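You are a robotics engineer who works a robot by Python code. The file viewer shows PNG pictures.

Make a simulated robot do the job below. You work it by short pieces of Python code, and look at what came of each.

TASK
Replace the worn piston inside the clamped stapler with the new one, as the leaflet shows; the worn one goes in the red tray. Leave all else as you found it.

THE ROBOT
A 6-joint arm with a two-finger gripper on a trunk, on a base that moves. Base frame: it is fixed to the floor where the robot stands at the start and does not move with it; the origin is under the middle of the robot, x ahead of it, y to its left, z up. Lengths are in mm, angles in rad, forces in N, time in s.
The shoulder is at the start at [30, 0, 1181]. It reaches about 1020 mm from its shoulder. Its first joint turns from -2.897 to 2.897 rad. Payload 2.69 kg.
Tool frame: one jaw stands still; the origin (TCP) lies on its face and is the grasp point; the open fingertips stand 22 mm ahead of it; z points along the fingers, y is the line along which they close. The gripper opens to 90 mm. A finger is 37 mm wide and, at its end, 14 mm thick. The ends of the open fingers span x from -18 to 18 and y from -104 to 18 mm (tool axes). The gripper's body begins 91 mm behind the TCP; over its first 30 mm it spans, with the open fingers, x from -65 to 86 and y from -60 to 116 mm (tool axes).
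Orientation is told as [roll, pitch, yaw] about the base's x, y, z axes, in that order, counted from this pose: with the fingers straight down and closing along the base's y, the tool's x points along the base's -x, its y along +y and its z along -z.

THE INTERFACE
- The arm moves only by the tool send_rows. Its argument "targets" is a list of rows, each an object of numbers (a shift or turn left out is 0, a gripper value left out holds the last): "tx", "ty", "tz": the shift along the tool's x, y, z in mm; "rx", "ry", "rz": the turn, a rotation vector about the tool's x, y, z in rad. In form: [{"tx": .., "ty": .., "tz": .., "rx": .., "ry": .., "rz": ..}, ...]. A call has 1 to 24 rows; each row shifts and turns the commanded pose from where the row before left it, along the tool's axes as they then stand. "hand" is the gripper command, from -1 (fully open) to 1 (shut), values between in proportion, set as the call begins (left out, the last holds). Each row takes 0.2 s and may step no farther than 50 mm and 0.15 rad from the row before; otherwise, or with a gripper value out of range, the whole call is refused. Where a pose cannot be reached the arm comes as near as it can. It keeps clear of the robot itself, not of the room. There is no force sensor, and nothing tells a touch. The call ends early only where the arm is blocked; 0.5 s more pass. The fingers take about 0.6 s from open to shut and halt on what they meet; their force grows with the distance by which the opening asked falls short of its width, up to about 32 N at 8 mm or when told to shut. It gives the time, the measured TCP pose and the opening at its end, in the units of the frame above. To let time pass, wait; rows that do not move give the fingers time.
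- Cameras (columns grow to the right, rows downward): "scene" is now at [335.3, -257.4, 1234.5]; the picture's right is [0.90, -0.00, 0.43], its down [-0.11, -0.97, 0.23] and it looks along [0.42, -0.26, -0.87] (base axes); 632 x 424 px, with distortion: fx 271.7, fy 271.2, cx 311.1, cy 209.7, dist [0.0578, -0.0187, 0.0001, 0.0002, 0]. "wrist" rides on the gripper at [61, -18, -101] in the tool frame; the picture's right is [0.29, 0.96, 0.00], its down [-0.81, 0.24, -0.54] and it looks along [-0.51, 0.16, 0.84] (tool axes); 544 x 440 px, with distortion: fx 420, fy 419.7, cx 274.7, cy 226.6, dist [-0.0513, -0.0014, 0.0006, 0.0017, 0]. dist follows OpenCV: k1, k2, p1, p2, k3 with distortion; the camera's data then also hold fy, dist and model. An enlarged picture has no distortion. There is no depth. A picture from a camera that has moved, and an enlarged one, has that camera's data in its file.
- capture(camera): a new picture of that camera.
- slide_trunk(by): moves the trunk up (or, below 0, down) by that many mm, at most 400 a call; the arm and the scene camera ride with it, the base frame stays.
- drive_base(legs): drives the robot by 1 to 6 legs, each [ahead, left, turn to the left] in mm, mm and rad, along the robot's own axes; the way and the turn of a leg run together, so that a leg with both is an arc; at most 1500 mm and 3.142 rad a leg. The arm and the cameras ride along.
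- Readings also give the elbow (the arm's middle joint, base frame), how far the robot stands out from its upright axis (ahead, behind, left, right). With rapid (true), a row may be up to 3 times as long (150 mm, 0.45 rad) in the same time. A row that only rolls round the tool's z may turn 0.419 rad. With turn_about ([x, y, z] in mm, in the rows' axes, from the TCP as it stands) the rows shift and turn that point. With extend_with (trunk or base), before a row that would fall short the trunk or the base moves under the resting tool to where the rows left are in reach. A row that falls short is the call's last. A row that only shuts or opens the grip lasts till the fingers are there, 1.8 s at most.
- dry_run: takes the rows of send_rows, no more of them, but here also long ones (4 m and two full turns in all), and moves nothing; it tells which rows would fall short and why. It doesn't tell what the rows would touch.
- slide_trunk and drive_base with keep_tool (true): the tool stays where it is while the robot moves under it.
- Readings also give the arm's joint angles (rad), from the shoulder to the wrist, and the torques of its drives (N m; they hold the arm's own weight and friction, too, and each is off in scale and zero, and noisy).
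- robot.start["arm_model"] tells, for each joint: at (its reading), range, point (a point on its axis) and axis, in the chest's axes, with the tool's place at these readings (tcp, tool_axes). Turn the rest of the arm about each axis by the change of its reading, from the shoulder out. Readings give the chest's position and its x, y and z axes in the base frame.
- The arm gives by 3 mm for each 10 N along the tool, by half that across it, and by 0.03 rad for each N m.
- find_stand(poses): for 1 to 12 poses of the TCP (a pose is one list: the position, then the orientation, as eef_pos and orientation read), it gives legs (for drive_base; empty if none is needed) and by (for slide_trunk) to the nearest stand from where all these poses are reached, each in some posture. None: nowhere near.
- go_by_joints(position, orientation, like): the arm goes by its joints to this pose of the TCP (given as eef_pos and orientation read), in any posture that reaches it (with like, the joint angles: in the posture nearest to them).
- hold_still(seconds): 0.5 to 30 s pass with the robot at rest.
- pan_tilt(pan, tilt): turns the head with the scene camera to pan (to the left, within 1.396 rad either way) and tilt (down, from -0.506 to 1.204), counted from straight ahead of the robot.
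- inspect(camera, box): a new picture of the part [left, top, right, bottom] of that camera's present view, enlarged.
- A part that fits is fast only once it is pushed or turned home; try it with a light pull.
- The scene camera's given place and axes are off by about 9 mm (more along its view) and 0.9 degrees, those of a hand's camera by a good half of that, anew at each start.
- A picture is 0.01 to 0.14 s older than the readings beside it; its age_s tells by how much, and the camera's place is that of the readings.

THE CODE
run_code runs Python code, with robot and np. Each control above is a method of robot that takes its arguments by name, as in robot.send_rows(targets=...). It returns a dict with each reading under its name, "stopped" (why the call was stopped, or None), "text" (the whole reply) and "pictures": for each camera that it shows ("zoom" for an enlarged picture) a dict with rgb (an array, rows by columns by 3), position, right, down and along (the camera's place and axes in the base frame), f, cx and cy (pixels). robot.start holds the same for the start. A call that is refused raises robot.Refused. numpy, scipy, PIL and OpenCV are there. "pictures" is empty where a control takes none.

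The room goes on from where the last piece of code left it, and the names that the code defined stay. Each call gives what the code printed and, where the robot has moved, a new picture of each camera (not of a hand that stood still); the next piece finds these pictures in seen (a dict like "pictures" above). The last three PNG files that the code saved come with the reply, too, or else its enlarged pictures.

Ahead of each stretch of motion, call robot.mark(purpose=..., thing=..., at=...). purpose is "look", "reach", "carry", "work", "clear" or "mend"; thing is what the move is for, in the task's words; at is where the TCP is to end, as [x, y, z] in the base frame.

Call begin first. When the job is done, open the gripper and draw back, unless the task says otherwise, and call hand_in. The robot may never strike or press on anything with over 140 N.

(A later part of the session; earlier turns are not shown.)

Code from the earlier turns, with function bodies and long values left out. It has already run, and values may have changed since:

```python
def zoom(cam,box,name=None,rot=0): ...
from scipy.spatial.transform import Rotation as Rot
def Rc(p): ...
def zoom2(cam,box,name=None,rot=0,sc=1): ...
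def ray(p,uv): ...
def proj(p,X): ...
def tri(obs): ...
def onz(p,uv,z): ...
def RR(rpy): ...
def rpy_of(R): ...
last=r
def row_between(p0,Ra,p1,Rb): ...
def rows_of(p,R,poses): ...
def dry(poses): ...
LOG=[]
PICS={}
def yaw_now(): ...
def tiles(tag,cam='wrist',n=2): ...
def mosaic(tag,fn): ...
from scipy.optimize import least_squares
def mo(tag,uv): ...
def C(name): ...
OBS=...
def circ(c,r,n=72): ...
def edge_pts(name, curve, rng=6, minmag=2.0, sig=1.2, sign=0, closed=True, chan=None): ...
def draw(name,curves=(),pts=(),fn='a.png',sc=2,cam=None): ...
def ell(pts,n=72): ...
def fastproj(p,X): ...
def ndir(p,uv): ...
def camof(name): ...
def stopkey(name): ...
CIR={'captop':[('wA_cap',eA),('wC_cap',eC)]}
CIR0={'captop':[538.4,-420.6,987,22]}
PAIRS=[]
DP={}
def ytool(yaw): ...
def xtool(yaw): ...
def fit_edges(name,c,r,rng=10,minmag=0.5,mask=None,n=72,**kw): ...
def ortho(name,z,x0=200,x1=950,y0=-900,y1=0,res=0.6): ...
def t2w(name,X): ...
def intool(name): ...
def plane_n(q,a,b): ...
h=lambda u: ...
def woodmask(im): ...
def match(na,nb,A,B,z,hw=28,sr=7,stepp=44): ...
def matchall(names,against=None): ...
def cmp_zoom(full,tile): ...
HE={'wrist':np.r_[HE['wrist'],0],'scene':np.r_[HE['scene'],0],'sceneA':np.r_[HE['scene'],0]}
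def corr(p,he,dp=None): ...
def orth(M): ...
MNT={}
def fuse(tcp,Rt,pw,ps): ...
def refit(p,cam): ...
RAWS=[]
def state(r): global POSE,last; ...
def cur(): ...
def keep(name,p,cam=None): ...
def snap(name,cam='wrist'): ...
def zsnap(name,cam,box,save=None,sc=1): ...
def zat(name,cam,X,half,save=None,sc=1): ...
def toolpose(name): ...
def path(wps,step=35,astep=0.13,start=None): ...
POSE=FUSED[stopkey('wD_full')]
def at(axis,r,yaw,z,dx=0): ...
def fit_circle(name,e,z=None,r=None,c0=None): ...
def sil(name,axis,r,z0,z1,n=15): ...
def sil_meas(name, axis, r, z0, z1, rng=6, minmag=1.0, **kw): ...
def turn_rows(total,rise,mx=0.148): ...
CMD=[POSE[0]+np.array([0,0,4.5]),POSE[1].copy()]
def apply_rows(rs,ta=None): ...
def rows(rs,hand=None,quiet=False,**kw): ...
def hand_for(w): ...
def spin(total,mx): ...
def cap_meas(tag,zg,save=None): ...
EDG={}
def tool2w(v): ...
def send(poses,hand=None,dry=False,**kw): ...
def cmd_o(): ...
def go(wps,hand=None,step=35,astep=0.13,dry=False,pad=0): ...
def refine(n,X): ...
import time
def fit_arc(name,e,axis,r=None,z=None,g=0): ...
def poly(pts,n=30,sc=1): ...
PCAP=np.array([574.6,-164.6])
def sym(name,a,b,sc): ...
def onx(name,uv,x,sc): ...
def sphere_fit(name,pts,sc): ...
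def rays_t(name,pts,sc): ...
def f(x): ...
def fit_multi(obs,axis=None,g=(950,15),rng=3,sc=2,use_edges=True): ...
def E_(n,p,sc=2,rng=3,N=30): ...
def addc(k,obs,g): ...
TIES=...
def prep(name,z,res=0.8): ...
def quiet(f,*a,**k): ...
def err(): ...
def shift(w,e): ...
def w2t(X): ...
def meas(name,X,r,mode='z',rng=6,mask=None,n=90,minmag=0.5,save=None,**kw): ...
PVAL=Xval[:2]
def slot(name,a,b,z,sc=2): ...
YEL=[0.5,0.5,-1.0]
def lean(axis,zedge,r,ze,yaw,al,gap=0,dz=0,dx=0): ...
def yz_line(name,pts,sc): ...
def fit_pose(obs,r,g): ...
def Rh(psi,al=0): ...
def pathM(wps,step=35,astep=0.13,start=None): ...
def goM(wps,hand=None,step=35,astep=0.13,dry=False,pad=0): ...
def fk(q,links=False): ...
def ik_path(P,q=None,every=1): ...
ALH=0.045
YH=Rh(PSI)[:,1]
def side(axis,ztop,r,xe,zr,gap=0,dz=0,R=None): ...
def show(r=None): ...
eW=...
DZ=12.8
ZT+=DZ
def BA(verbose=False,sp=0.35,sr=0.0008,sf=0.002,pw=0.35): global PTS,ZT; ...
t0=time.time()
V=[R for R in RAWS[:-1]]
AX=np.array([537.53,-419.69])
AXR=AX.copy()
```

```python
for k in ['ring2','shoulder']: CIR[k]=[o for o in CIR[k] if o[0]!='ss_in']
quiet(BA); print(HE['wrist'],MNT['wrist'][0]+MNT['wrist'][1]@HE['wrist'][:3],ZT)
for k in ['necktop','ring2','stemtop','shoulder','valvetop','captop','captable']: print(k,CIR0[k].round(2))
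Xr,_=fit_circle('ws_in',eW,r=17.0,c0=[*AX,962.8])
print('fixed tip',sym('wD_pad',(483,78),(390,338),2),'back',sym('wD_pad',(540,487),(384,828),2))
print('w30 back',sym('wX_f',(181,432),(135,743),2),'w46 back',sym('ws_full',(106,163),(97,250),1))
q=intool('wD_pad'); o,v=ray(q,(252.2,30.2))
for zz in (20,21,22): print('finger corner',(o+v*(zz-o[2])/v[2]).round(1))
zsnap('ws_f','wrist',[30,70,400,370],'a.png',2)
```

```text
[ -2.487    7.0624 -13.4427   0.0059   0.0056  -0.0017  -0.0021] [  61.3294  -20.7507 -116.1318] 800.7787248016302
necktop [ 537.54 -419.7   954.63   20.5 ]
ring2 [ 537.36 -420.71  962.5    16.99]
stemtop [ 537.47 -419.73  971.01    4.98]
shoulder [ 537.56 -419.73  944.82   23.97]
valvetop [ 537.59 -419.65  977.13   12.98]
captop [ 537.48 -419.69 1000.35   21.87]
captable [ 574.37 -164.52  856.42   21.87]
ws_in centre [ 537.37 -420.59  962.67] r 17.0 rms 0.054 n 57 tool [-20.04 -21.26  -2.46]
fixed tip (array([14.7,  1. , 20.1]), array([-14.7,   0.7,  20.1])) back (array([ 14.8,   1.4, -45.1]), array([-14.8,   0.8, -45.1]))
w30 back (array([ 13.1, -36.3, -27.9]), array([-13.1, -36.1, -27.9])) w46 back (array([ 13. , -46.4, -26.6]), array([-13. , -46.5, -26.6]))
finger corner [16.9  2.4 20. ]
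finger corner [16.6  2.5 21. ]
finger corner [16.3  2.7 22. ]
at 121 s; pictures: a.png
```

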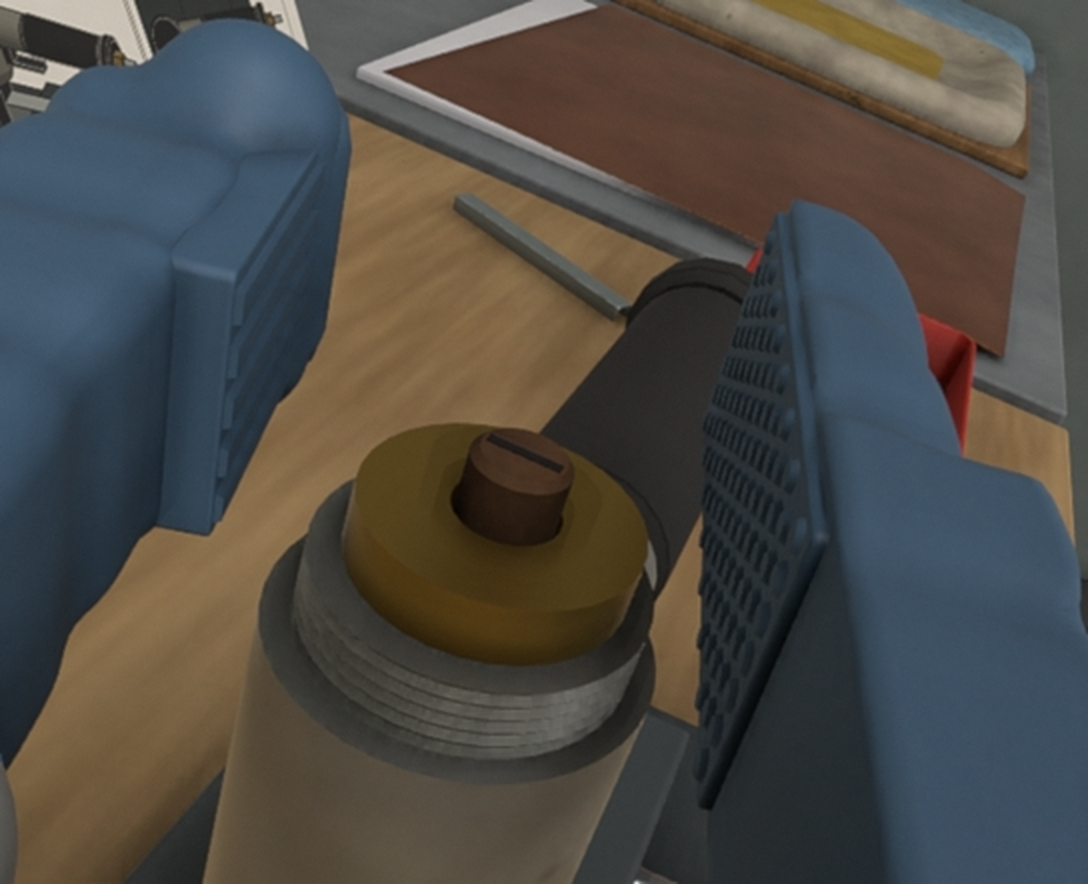

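```python
AX=np.array([537.52,-419.70]); ZN=954.65; ZT=800.8; ZCT=856.3
RINGC=Xr[:2].copy()
robot.mark(purpose='reach',thing='ring',at=side(RINGC,962.65,17,-10,-13)[0].round(1).tolist())
e=err()
r=goM([shift(side(RINGC,962.65,17,-10,-13,gap=2.5,dz=5),e*0.6),shift(side(RINGC,962.65,17,-10,-13,gap=0.8),e*0.6)],step=5)
snap('wt_full'); snap('st_full','scene'); zat('wt_in','wrist',np.r_[AX,960],135); zsnap('st_in','scene',[0,170,190,400],'b.png',1.7)
Xr,_=meas('wt_in',np.r_[RINGC,962.65],17.0,'r',rng=6,chan=[0,.5,.5],save='a.png'); print('near',w2t(Xr+17*YH),'far',w2t(Xr-17*YH))
```

```text
t 121.9 pos [ 518.84 -432.38  973.41] z [-0.0377 -0.9993  0.0006] y [-0.9982  0.0376  0.047 ] w 46.8 stopped None
  q [0.374, 1.124, 0.0, 1.719, -1.894, 1.475, -0.326] tau [-0.26, -28.2, 0.85, -5.32, -0.55, 1.72, -0.09]
  actual-cmd [-0.94  0.04  1.14] [-0.0005  0.002  -0.0028]
wt_in centre [ 537.24 -419.9   963.64] r 17.0 rms 0.155 n 84 tool [ -8.91 -18.36 -13.18]
near [ -9.71  -1.38 -13.13] far [ -8.11 -35.34 -13.22]
at 122 s; pictures: scene, wrist, b.png, a.png
```

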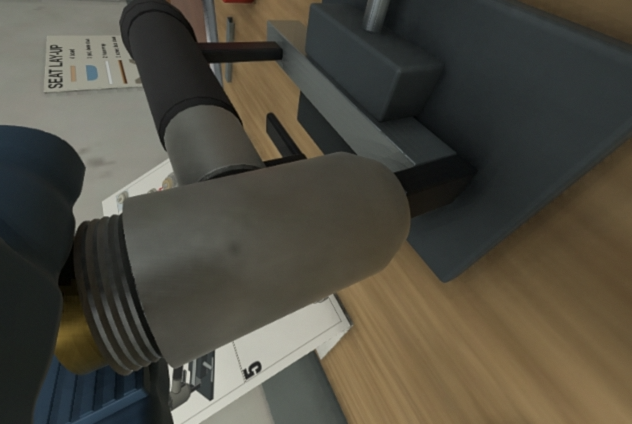

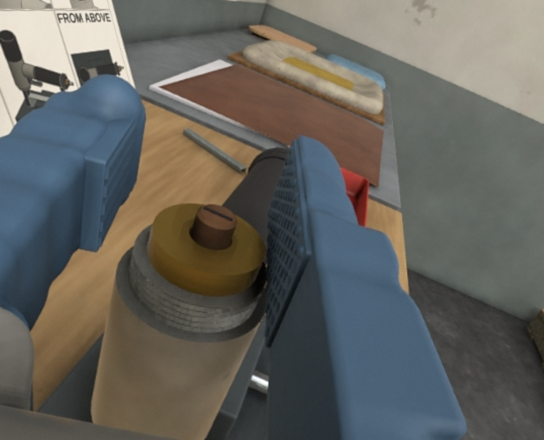

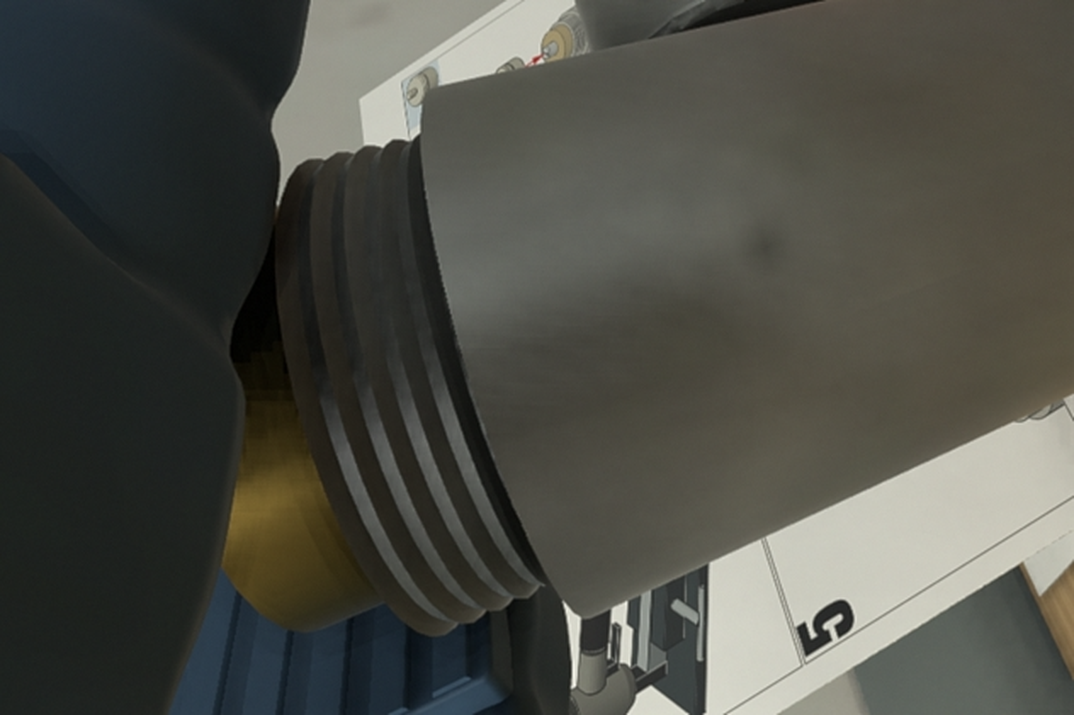

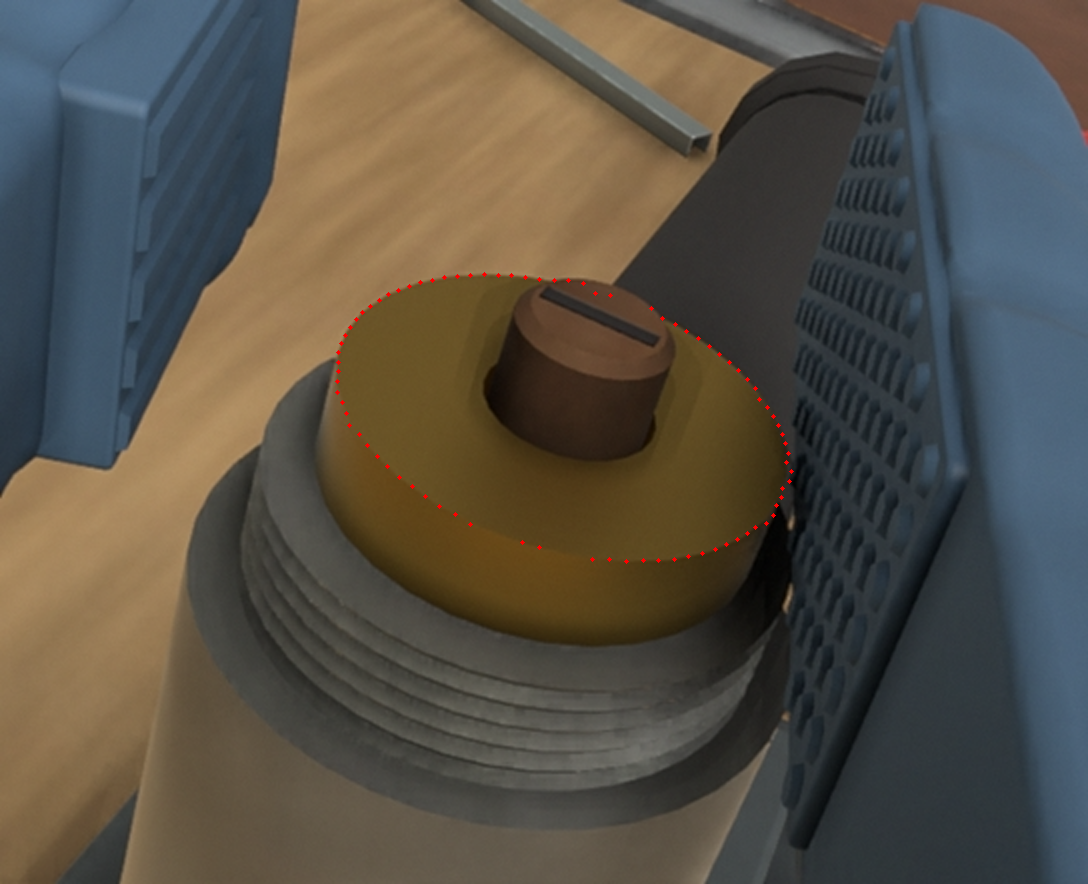

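```python
r=rows([dict(ty=-1.3,tx=-0.4),{},{},{}],hand=hand_for(25.5))
snap('wu_full'); snap('su_full','scene'); zat('wu_in','wrist',np.r_[AX,960],135)
def ringmask(e): return e[:,0]>0
Xr,_=meas('wu_in',np.r_[RINGC,963],17.0,'r',rng=6,chan=[0,.5,.5],save='a.png'); print('near',w2t(Xr+17*YH),'far',w2t(Xr-17*YH))
```

```text
t 122.8 pos [ 520.27 -432.27  971.96] z [-0.0373 -0.9993 -0.0013] y [-0.9986  0.0373  0.0386] w 28.3 stopped None
  q [0.372, 1.124, 0.0, 1.716, -1.892, 1.473, -0.321] tau [-0.3, -26.8, 0.65, -5.23, -0.26, 0.83, -0.14]
  actual-cmd [-0.79  0.2   0.15] [ 0.0011 -0.0065 -0.0024]
wu_in centre [ 537.28 -419.36  962.81] r 17.0 rms 0.347 n 65 tool [ -8.52 -16.85 -13.53]
near [ -9.18   0.14 -13.49] far [ -7.87 -33.84 -13.57]
at 123 s; pictures: scene, wrist, a.png
```

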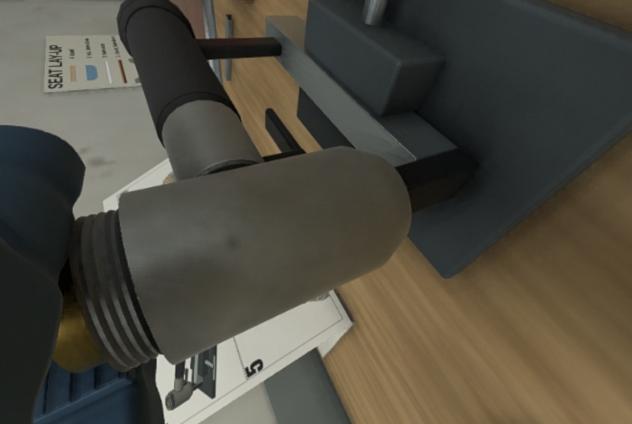

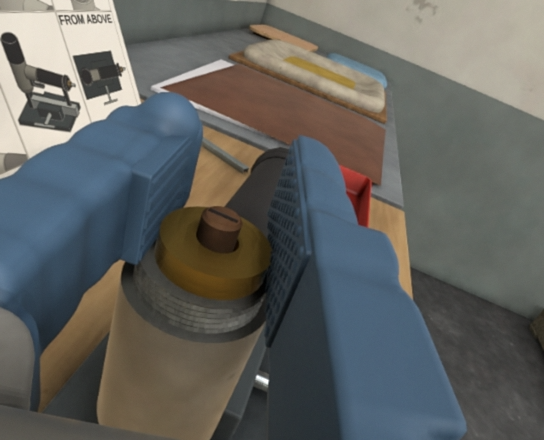

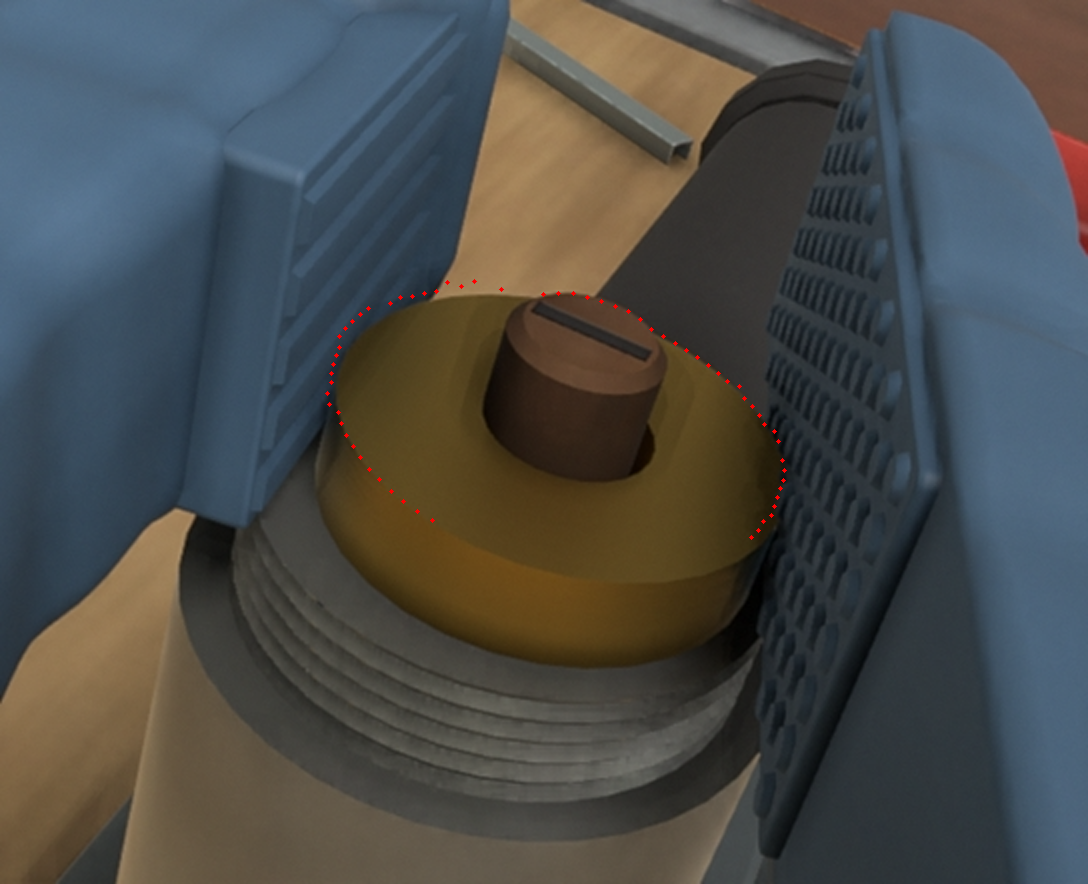

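```python
def ring_pose(name,pts_list,g,sc=2,r=17.0,rng=3,chan=None):
    e=np.vstack([edge_pts(name,poly(p,25,sc),rng=rng,closed=False,minmag=.4,chan=chan) for p in pts_list]); c=C(name); d=ndir(c,e)@Rc(c).T; o=c['position']
    def f(x):
        n=Rot.from_rotvec([x[3],x[4],0]).apply([0,0,1]); h=o+d*(((x[:3]-o)@n)/(d@n))[:,None]; return np.linalg.norm(h-x[:3],axis=1)-r
    s=least_squares(f,list(g)+[0,0],loss='soft_l1',f_scale=.05); t,R=toolpose(name); n=Rot.from_rotvec([s.x[3],s.x[4],0]).apply([0,0,1])
    print(name,'centre',s.x[:3].round(2),'n',n.round(3),'tool',(R.T@(s.x[:3]-t)).round(2),(R.T@n).round(3),'rms',np.sqrt(np.mean(s.fun**2)).round(3)); EDG[name]=e
    return s.x[:3],n
RP=[[(520,295),(450,297),(380,317),(342,358),(338,400),(365,455),(430,520),(520,563),(620,582),(700,573),(755,545),(780,500)],[(668,338),(720,372),(765,425)]]
Xr,n=ring_pose('wu_in',RP,[*AX,963]); fit_circle('wu_in',EDG['wu_in'],r=17,c0=Xr)
robot.mark(purpose='carry',thing='ring',at=side(PCAP,ZCT+8,17,-10,-13)[0].round(1).tolist())
p,R=CMD[0].copy(),CMD[1].copy()
r=goM([(p+[0,0,15],R,4),(p+[0,0,32],R,10)])
snap('wv_full'); snap('sv_full','scene'); zat('wv_in','wrist',tool2w([-12,-17,-14]),135,'a.png',2)
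```

```text
wu_in centre [ 536.62 -419.1   962.4 ] n [-0.003 -0.     1.   ] tool [ -8.96 -16.2  -13.76] [ 0.999  0.041 -0.001] rms 0.141
wu_in centre [ 536.63 -419.18  962.33] r 17 rms 0.143 n 49 tool [ -9.03 -16.22 -13.68]
t 124.5 pos [ 520.31 -432.83 1004.18] z [-0.0363 -0.9993  0.004 ] y [-0.9984  0.0365  0.0427] w 28.3 stopped None
  q [0.372, 1.056, 0.0, 1.756, -1.89, 1.468, -0.353] tau [-0.09, -27.65, 0.64, -6.22, -0.61, 1.85, -0.06]
  actual-cmd [-0.75 -0.36  0.37] [-0.0041 -0.0022 -0.0014]
at 124 s; pictures: scene, wrist, a.png
```

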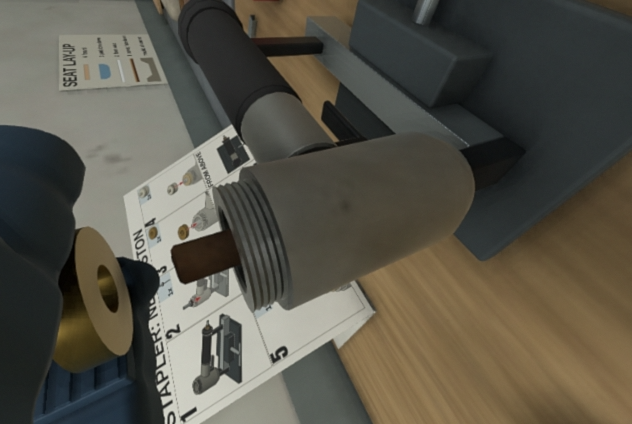

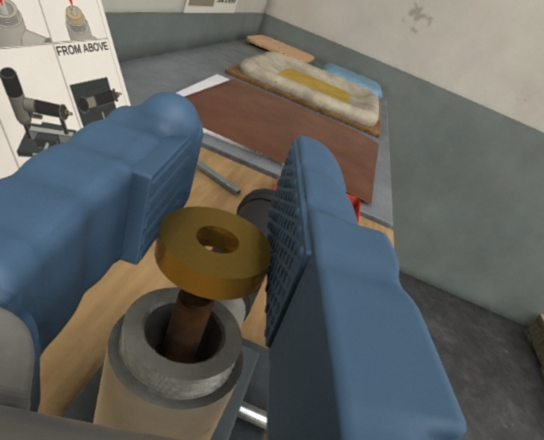

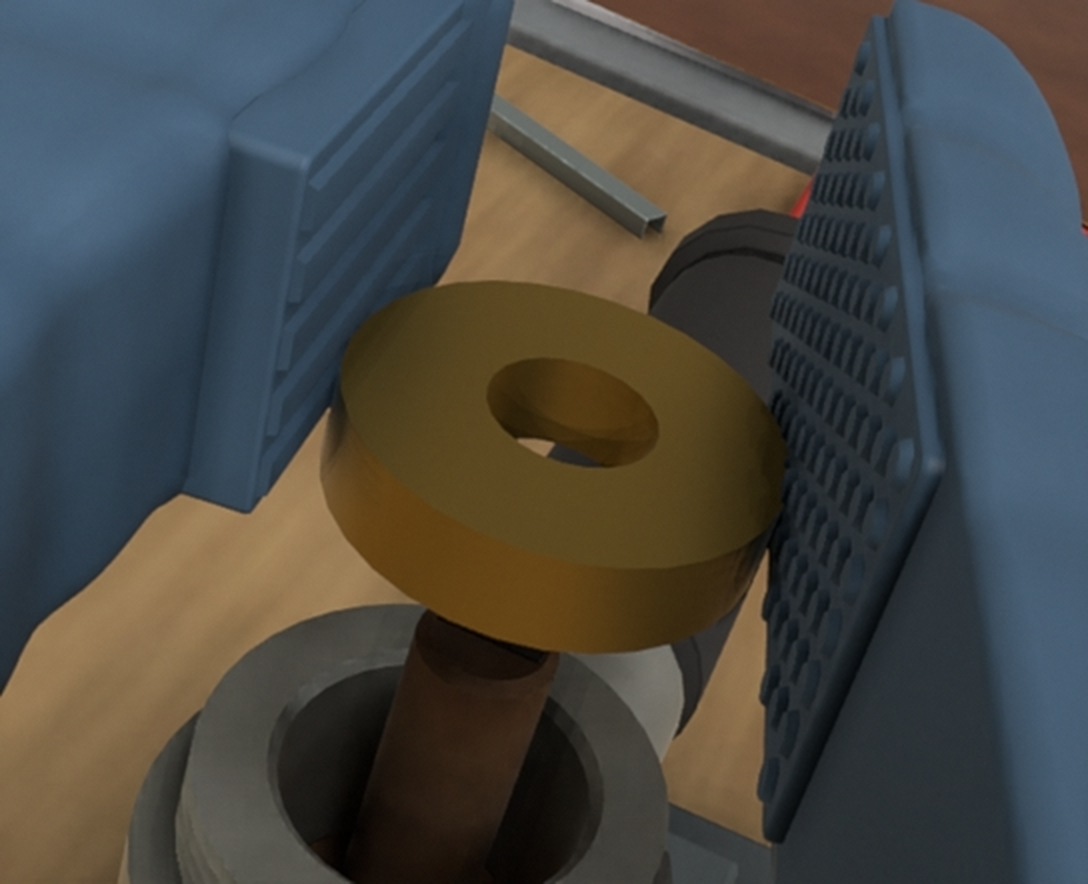

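```python
seenk=set()
for l in LOG:
    R=RR(l['orientation']); p=np.array(l['eef_pos']); so=l['stands out']; key=tuple(np.round(R.ravel(),1))
    if key in seenk: continue
    seenk.add(key)
    print('dir',(R.T@[1,0,0]).round(2),round(so[0]+1.1-p[0],1),' dir',(R.T@[0,-1,0]).round(2),round(so[3]+p[1],1),l['head pan, tilt'],p)
zat('wv_bore','wrist',np.r_[AX,950],90,'a.png',2)
```

```text
dir [-1.  0. -0.] 83.1  dir [-0. -1. -0.] 106.8 [-0.501, 0.681] [ 289.  -345.2 1165.4]
dir [-0.54  0.84  0.  ] 112.5  dir [-0.84 -0.54 -0.  ] 73.4 [-0.501, 0.681] [ 401.6 -383.6 1117.5]
dir [ 0.59  0.81 -0.  ] 97.6  dir [-0.81  0.59 -0.  ] 111.7 [-0.501, 0.681] [ 571.5 -430.3 1073.7]
dir [ 0.94 -0.35  0.  ] 89.0  dir [ 0.35  0.94 -0.  ] 104.8 [-0.501, 0.681] [ 523.1 -448.2 1032.4]
dir [ 0.94 -0.35 -0.  ] 91.7  dir [0.35 0.94 0.  ] 102.7 [-0.501, 0.681] [ 526.4 -443.3  990.4]
dir [-0.77  0.64  0.01] 111.6  dir [-0.64 -0.77 -0.  ] 62.3 [-0.501, 0.681] [ 553.5 -400.7  990.7]
dir [ 0.55 -0.84 -0.01] 75.9  dir [0.84 0.55 0.  ] 75.0 [-0.501, 0.681] [ 516.2 -433.   991.1]
dir [ 0.56 -0.83 -0.  ] 75.0  dir [0.83 0.56 0.  ] 74.6 [-0.501, 0.681] [ 517.1 -434.4  992.7]
dir [-0.95  0.3  -0.  ] 102.8  dir [-0.3  -0.95  0.  ] 128.8 [-0.501, 0.681] [ 581.3 -141.2  851.2]
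dir [-0.95  0.3   0.04] 97.6  dir [-0.3  -0.95 -0.11] 89.6 [-0.501, 0.681] [ 541.5 -406.4  976.1]
dir [ 0.05 -1.   -0.04] 68.0  dir [ 0.   -0.04  1.  ] 21.9 [-0.501, 0.681] [ 516.1 -422.1  983. ]
at 124 s; pictures: a.png
```

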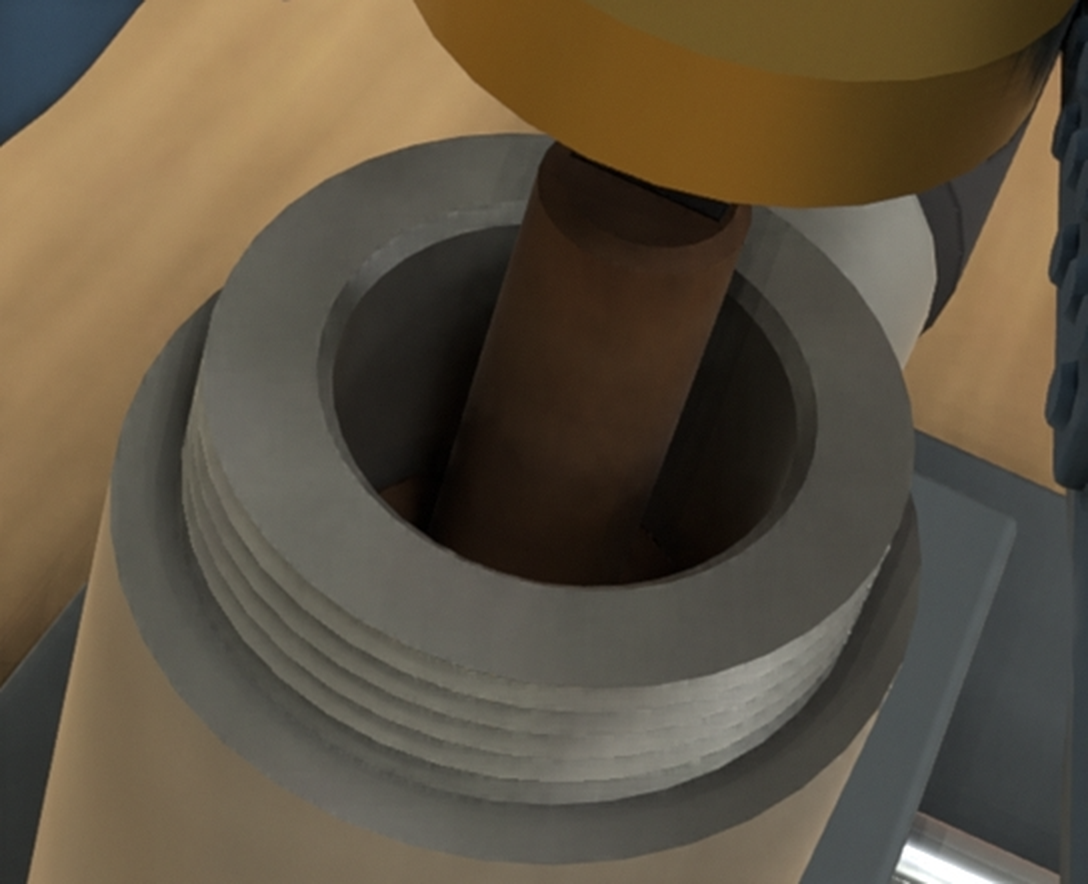

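```python
ea=onz(C('wV_full'),(500,0),ZT); eb=onz(C('wV_full'),(388,230),ZT); ec=onz(C('wA'),(439,237),ZT); print(ea,eb,ec)
nrm=np.array([-(eb-ea)[1],(eb-ea)[0]]); nrm/=np.linalg.norm(nrm); print(nrm)
print(fit_multi([('wv_bore',[(320,370),(340,290),(400,232),(470,205),(520,200)]),('wv_bore',[(745,262),(795,330),(818,420),(790,510),(720,567),(600,587),(480,565),(380,495),(330,420)])],AX,g=(954.6,14)))
PSC=np.radians(-122); RHC=Rh(PSC,ALH)
GR=np.array([-9.0,-16.2,-13.7])
def held(X,G,R): return (np.array(X,float)-R@np.array(G),R)
PCAP=CIR0['captable'][:2].copy()
tg=held(np.r_[PCAP,ZCT+8],GR,RHC)
for nm,v in [('head top corner',(-83,75,-105)),('head low corner',(-63,20,-140)),('camera',(-44,44,-80)),('body',(-45,-60,-91)),('body+',(-45,60,-91))]:
    X=tg[0]+RHC@np.array(v); print(nm,X.round(0),'beyond edge',((X[:2]-ea[:2])@nrm).round(0))
W=[held(np.r_[AX+[12,70],1000],GR,Rh(np.radians(-100),ALH)),held(np.r_[PCAP+[-5,-25],960],GR,RHC),held(np.r_[PCAP,915],GR,RHC),held(np.r_[PCAP,ZCT+8+12],GR,RHC)+(20,)]
ik_path(pathM(W,step=42),every=2); goM(W,step=42,dry=True)
```

```text
[526.4 -63.5 800.8] [621.2 -90.2 800.8] [466.1 -51.  800.8]
[0.2711 0.9626]
(array([955.15,  14.4 ]), np.float64(0.21))
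head top corner [543. -37. 794.] beyond edge 30.0
head low corner [609. -37. 812.] beyond edge 48.0
camera [557. -76. 832.] beyond edge -3.0
body [ 651. -121.  826.] beyond edge -22.0
body+ [549. -58. 832.] beyond edge 12.0
0 [ 526. -396. 1007.] [ 0.3   1.06  1.72 -1.75  1.5  -0.4 ] res 0.0 wrist [ 551. -160. 1007.]
2 [ 535. -327. 1002.] [ 0.17  1.1   1.61 -1.5   1.6  -0.46] res 0.0 wrist [ 594.  -96. 1002.]
4 [ 542. -260.  986.] [ 0.07  1.19  1.46 -1.27  1.73 -0.52] res 0.0 wrist [636. -41. 986.]
6 [ 549. -193.  970.] [-0.01  1.28  1.27 -1.08  1.88 -0.56] res 0.0 wrist [675.   9. 970.]
8 [ 554. -168.  925.] [-0.05  1.39  1.16 -1.04  1.9  -0.55] res 0.0 wrist [680.  34. 925.]
10 [ 554. -168.  886.] [-0.05  1.48  1.07 -1.04  1.89 -0.54] res 0.0 wrist [680.  34. 886.]
11 every row is in reach
at 124 s; pictures: scene, wrist
```

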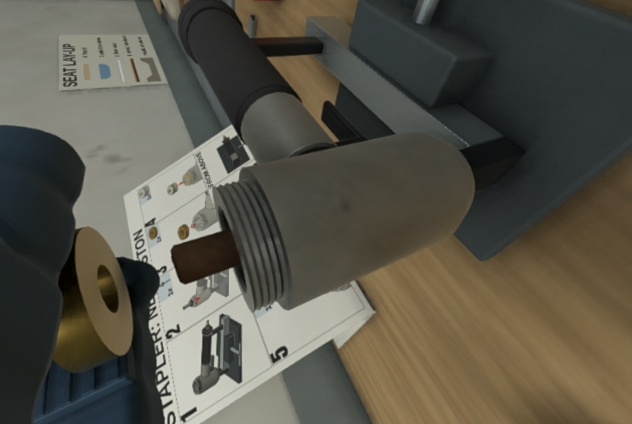

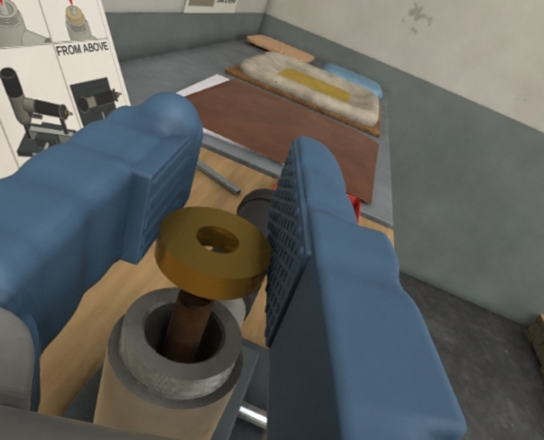

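```python
r=goM(W,step=42)
snap('wx_full'); snap('sx_full','scene'); zat('wx_in','wrist',tool2w([-20,-17,-14]),150,'a.png',2)
print(w2t(np.r_[PCAP,ZCT]),tool2w(GR),last['stands out'])
```

```text
t 127.6 pos [ 555.33 -169.22  883.86] z [-0.5322 -0.8466  0.0067] y [-0.8456  0.5319  0.0445] w 28.3 stopped None
  q [-0.051, 1.491, 0.0, 1.061, -1.045, 1.901, -0.545] tau [0.02, -30.56, 0.62, -7.06, -0.88, 1.73, -0.12]
  actual-cmd [ 1.6  -1.45 -2.16] [-0.0059  0.0032 -0.0026]
[-26.83 -14.83 -14.3 ] [ 575.9529 -166.075   874.0584] [747.0, 270.0, 270.0, 270.0]
at 128 s; pictures: scene, wrist, a.png
```

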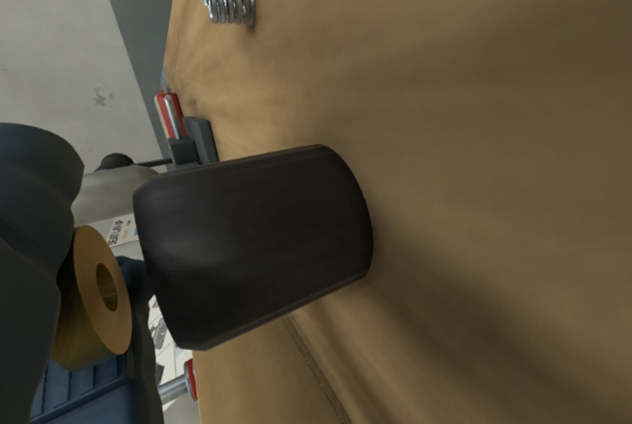

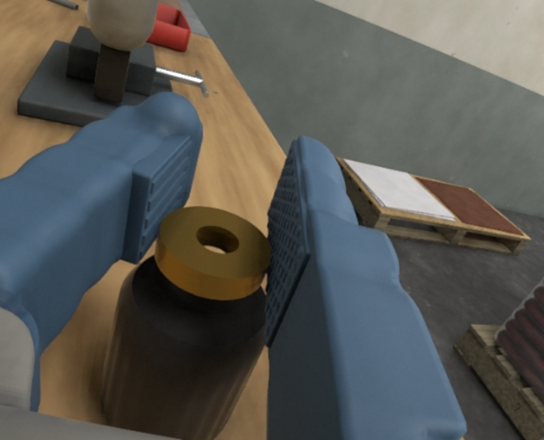

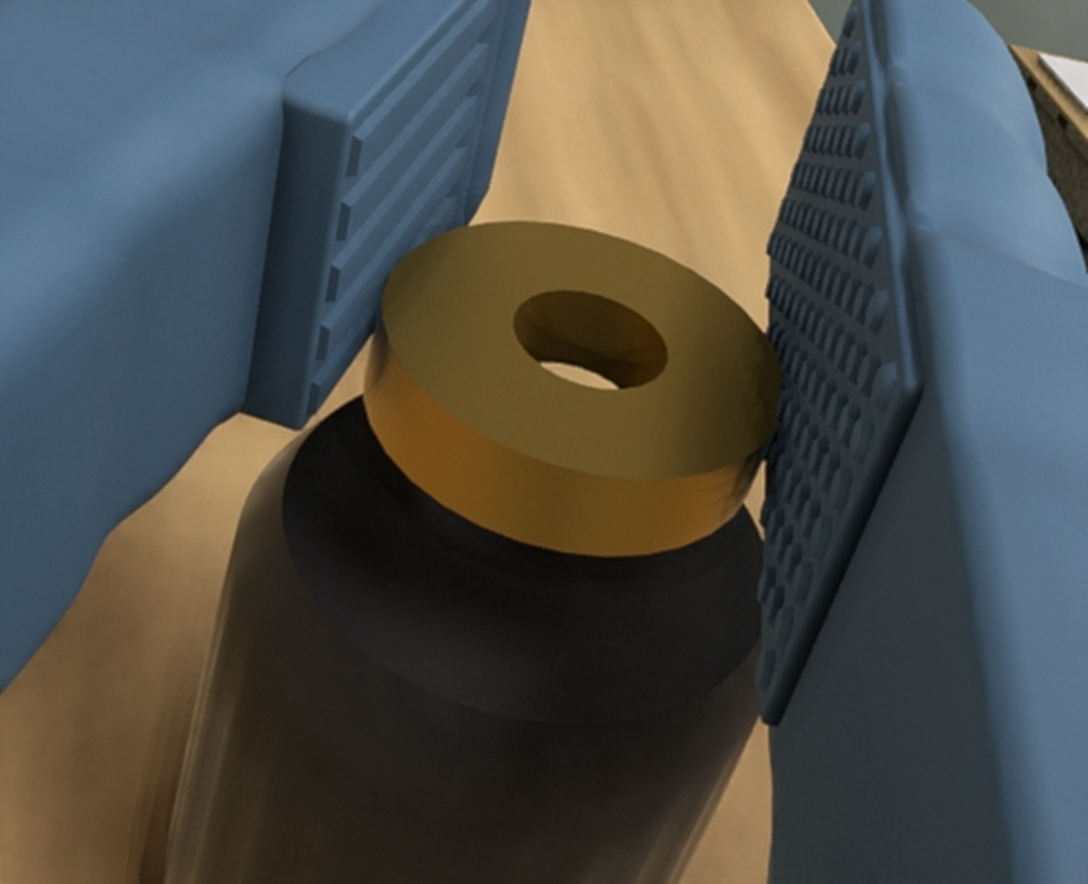

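```python
e=np.vstack([E_('wx_in',[(355,400),(305,440),(283,505),(300,575),(360,645),(440,695)])[1],E_('wx_in',[(520,717),(600,724),(680,708),(740,660)])[1]])
Xc,_=fit_circle('wx_in',e,r=21.87,c0=[*PCAP,ZCT])
YC=Rh(PSC)[:,1]
tgt=np.r_[Xc[:2],Xc[2]+8]+1.5*YC; d=tgt-tool2w(GR); print(d)
p,R=CMD[0].copy(),CMD[1].copy()
r=goM([(p+d*[1,1,0.6],R,4),(p+d+[0,0,-0.6],R,2.5)])
snap('wy_full'); snap('sy_full','scene'); zsnap('sy_in','scene',[40,170,220,390],'a.png',1.6); print(tool2w(GR))
```

```text
wx_in centre [ 575.82 -164.62  854.02] r 21.87 rms 0.114 n 55 tool [-29.05 -16.21 -14.99]
[ -1.4079   2.2459 -12.0379]
t 128.9 pos [ 553.57 -166.34  873.22] z [-0.5326 -0.8463  0.0071] y [-0.8453  0.5324  0.0447] w 28.3 stopped None
  q [-0.054, 1.515, 0.0, 1.038, -1.04, 1.901, -0.539] tau [-0.86, -30.92, 0.74, -7.16, -0.86, 1.73, -0.15]
  actual-cmd [ 1.24 -0.81 -0.16] [-0.0062  0.0035 -0.0032]
[ 574.1838 -163.2098  863.4068]
at 129 s; pictures: scene, wrist, a.png
```

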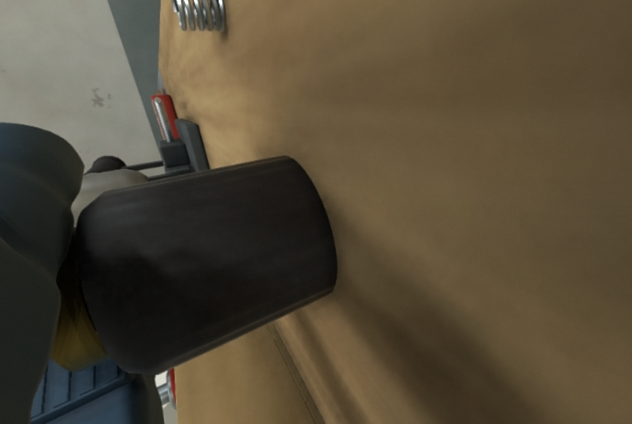

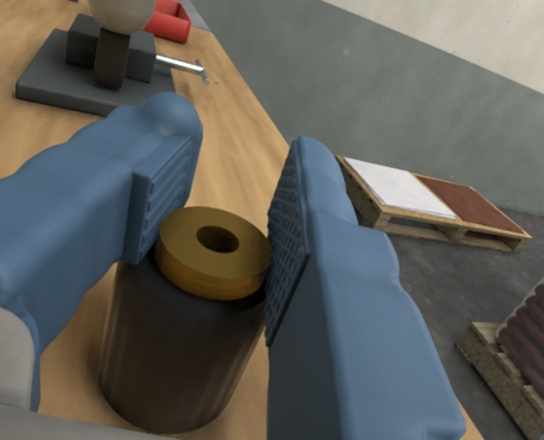

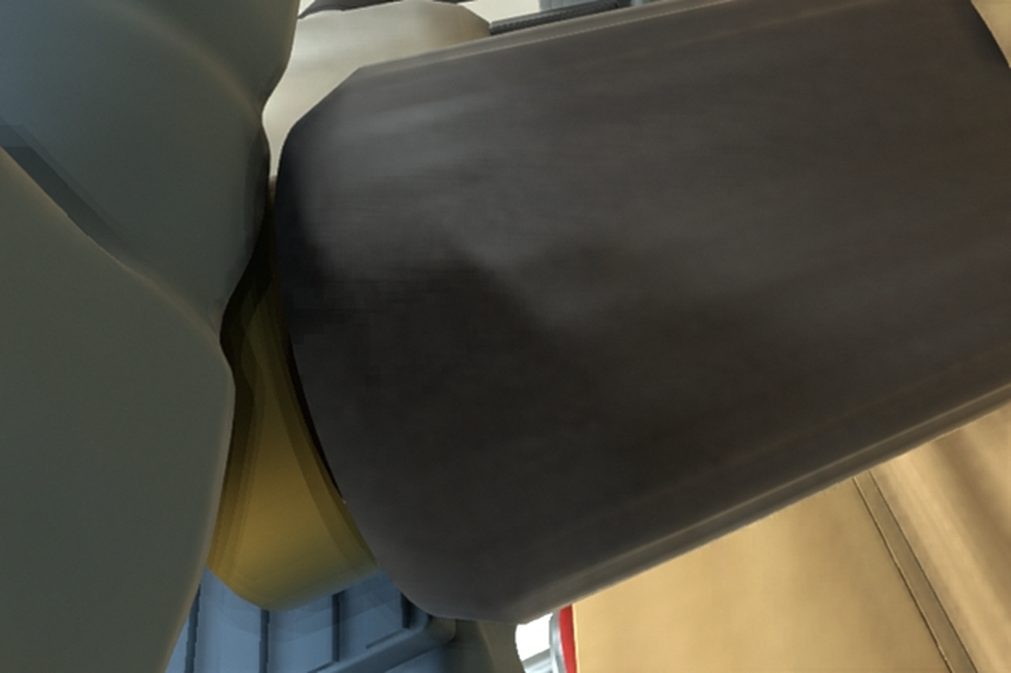

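```python
zat('wy_in','wrist',tool2w([-20,-17,-14]),150)
Xc2,_=meas('wy_in',Xc,21.87,'r',rng=5,minmag=0.25,mask=lambda e:(e[:,1]>250)&(e[:,0]<370),save='a.png')
o,E=sil_meas('wy_in',Xc2[:2],25,848,810,rng=8); print([None if a is None else (np.median(a).round(2),a.std().round(2)) for a in o])
zsnap('wy_b','wrist',[80,250,300,440],'b.png',2)
Xr,n=ring_pose('wx_in',[[(480,222),(420,243),(385,285),(388,335),(430,395),(510,448),(620,478),(700,472),(755,448),(778,400)],[(540,221),(620,238),(700,280),(760,335)]],tool2w(GR)+[0,0,10])
```

```text
wy_in centre [ 575.05 -164.54  853.85] r 21.87 rms 0.062 n 24 tool [-18.49 -18.07 -13.11]
[(np.float64(25.11), np.float64(0.22)), (np.float64(25.19), np.float64(0.41))]
wx_in centre [ 575.92 -166.21  873.98] n [0.005 0.006 1.   ] tool [ -9.08 -16.24 -13.57] [ 0.999  0.043 -0.002] rms 0.113
at 129 s; pictures: a.png, b.png
```

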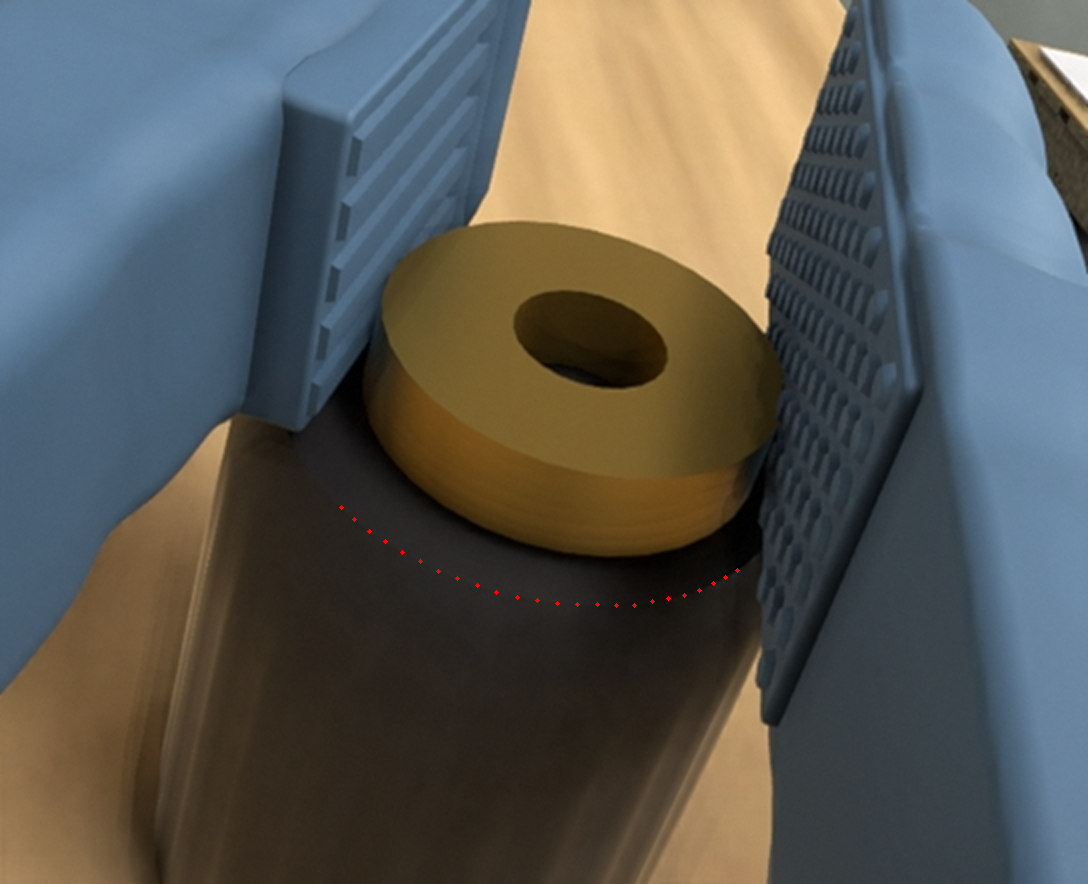

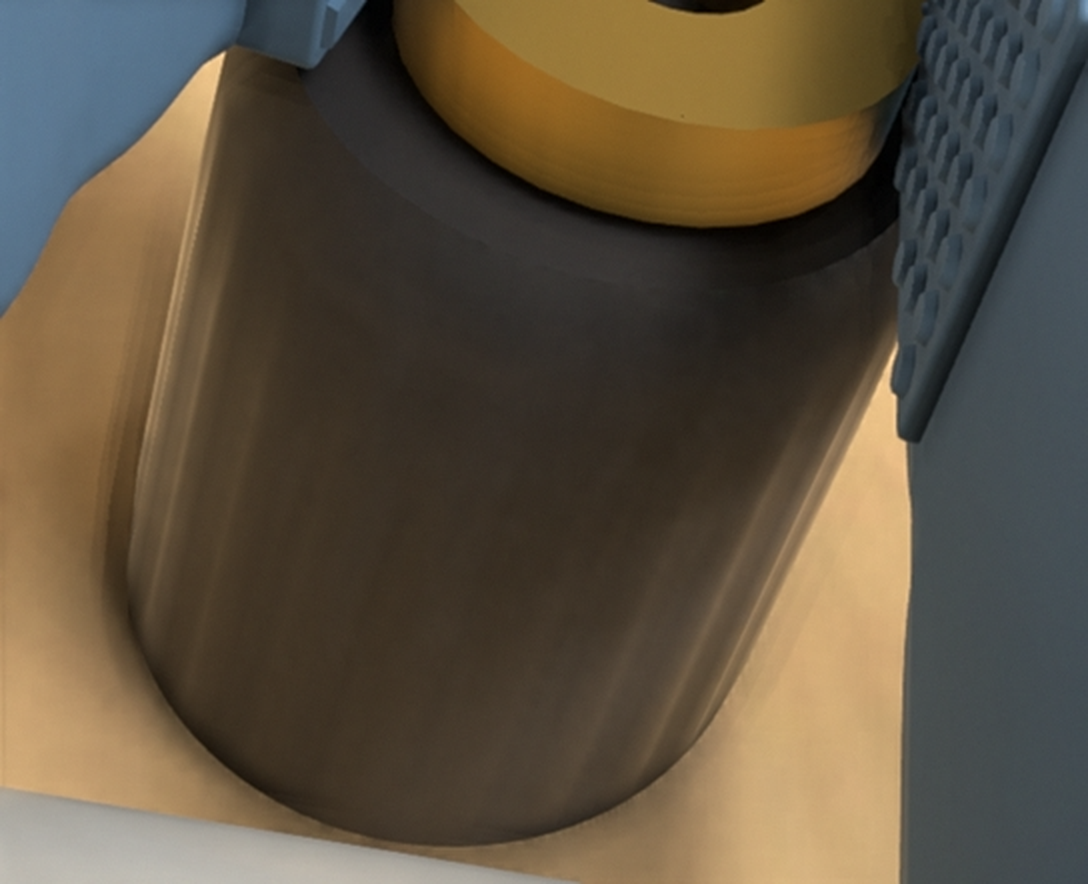

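```python
p,R=CMD[0].copy(),CMD[1].copy()
r=goM([(p+[0,0,-1.8],R)],pad=1); RINGSET=(POSE[0].copy(),POSE[1].copy()); Xring=tool2w(GR)
robot.mark(purpose='clear',thing='ring',at=(POSE[0]+[0,0,35]).round(1).tolist())
p=CMD[0].copy()
r=goM([(p,R),(p,R),(p+2*YC+[0,0,1],R),(p+3*YC+[0,0,28],R,14)],hand=hand_for(42))
snap('wz_full'); snap('sz_full','scene'); zat('wz_in','wrist',Xring,120,'a.png',2)
Xring,_=meas('wz_in',Xring,17.0,'r',rng=12,chan=[0.5,.5,-.5],save='a.png'); RING_T=w2t(Xring)
```

```text
t 129.4 pos [ 553.71 -166.32  872.22] z [-0.5322 -0.8466  0.0069] y [-0.8457  0.532   0.0426] w 28.3 stopped None
  q [-0.054, 1.518, 0.0, 1.033, -1.04, 1.902, -0.539] tau [-0.5, -30.12, 0.64, -6.22, -0.39, 1.12, -0.14]
  actual-cmd [ 1.38 -0.8   0.64] [-0.0071  0.0017 -0.0027]
t 131.0 pos [ 550.96 -164.73  899.2 ] z [-0.5312 -0.8472  0.0009] y [-0.8465  0.5308  0.0422] w 42.6 stopped None
  q [-0.058, 1.44, 0.0, 1.126, -1.031, 1.89, -0.525] tau [0.3, -29.52, 0.52, -6.62, -0.71, 1.58, -0.15]
  actual-cmd [ 1.17 -0.79 -0.38] [-0.0022 -0.0019 -0.0015]
wz_in centre [ 574.62 -164.01  861.08] r 17.0 rms 0.252 n 35 tool [-37.24 -21.26 -13.21]
at 131 s; pictures: scene, wrist, a.png
```

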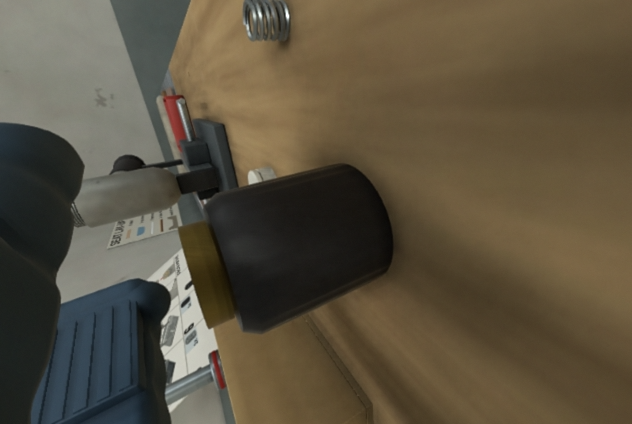

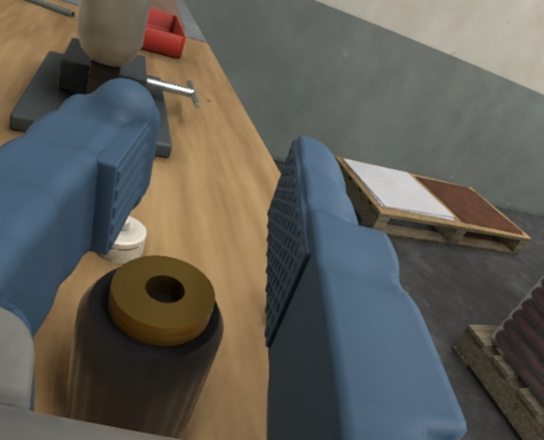

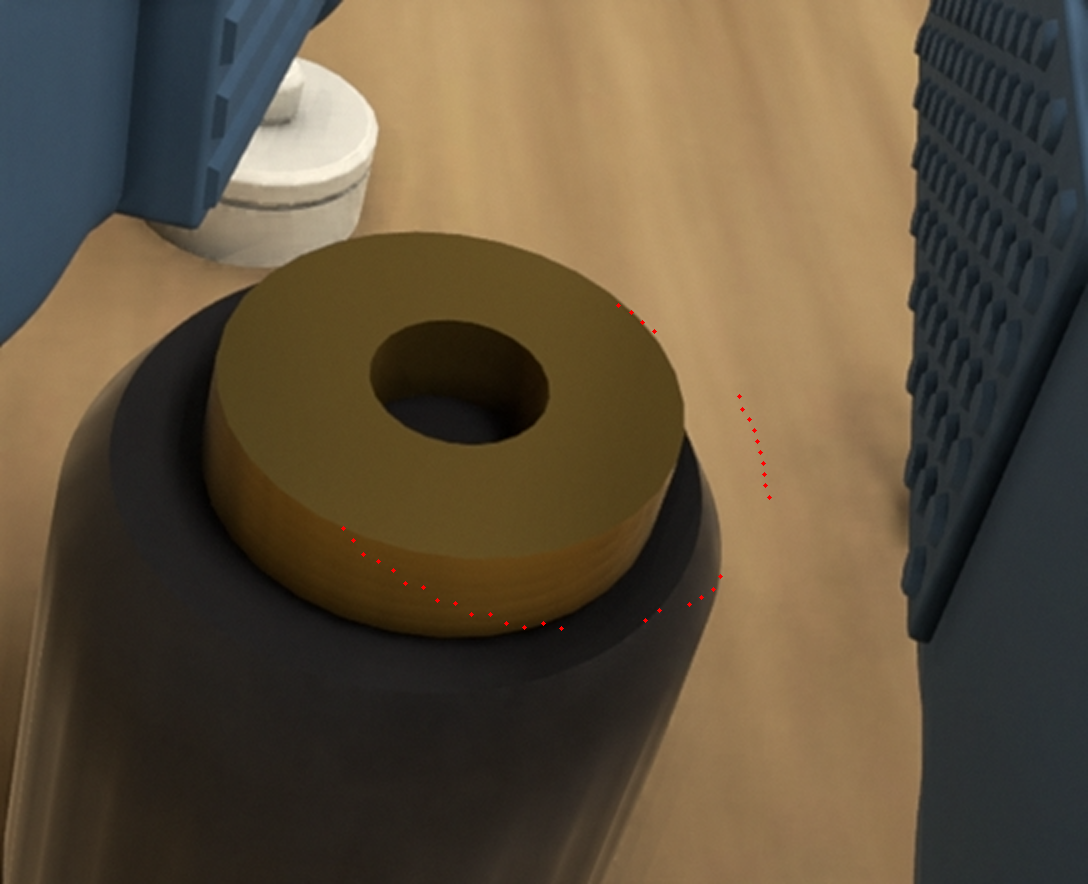

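```python
Xring2,n=ring_pose('wz_in',[[(420,232),(330,244),(255,285),(217,350),(228,425),(290,497),(390,547),(490,557),(590,535),(660,480),(684,410),(660,345),(590,283),(500,241)]],Xring); fit_circle('wz_in',EDG['wz_in'],r=17,c0=Xring2)
e=np.vstack([E_('wz_in',[(250,286),(170,330),(120,400),(112,470),(150,560)])[1],E_('wz_in',[(520,680),(600,650),(670,590),(700,510),(690,445)])[1]])
fit_circle('wz_in',e,r=21.87,c0=[*PCAP,854])
print('at release',Xring,Xc2)
zat('wz_v','wrist',np.r_[PVAL,815],50,'a.png',1.5)
for n,uv in [('wx_full',(205,78)),('wy_full',(206,72)),('wz_full',(194,94))]: print(n,fastproj(C(n),PTS['T1']),fastproj(C(n),PTS['T2']),fastproj(C(n),PTS['knot1']))
zat('wz_T','wrist',PTS['T1'],45,'b.png',1.5); print(fastproj(C('wz_T'),np.array([PTS['T1'],PTS['T2'],PTS['knot1']]))*1.5)
```

```text
wz_in centre [ 579.06 -170.36  862.19] n [ 0.002 -0.003 -1.   ] tool [-35.83 -28.35 -10.19] [-0.999 -0.046  0.001] rms 0.079
wz_in centre [ 579.13 -170.28  862.29] r 17 rms 0.077 n 25 tool [-35.73 -28.35 -10.3 ]
wz_in centre [ 580.25 -170.81  854.25] r 21.87 rms 0.03 n 55 tool [-43.72 -29.92 -10.45]
at release [ 574.6187 -164.0147  861.08  ] [ 575.0548 -164.5361  853.8463]
wx_full [[206.6417  92.6551]] [[197.6232  71.2984]] [[216.1588  91.5148]]
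wy_full [[206.4779  80.4031]] [[197.3663  60.3948]] [[216.0401  82.0601]]
wz_full [[197.5294 103.8828]] [[189.8876  81.2159]] [[209.2531  99.7392]]
[[410.4605 341.0739]
 [340.4631 136.2416]
 [514.8796 304.5271]]
at 131 s; pictures: a.png, b.png
```

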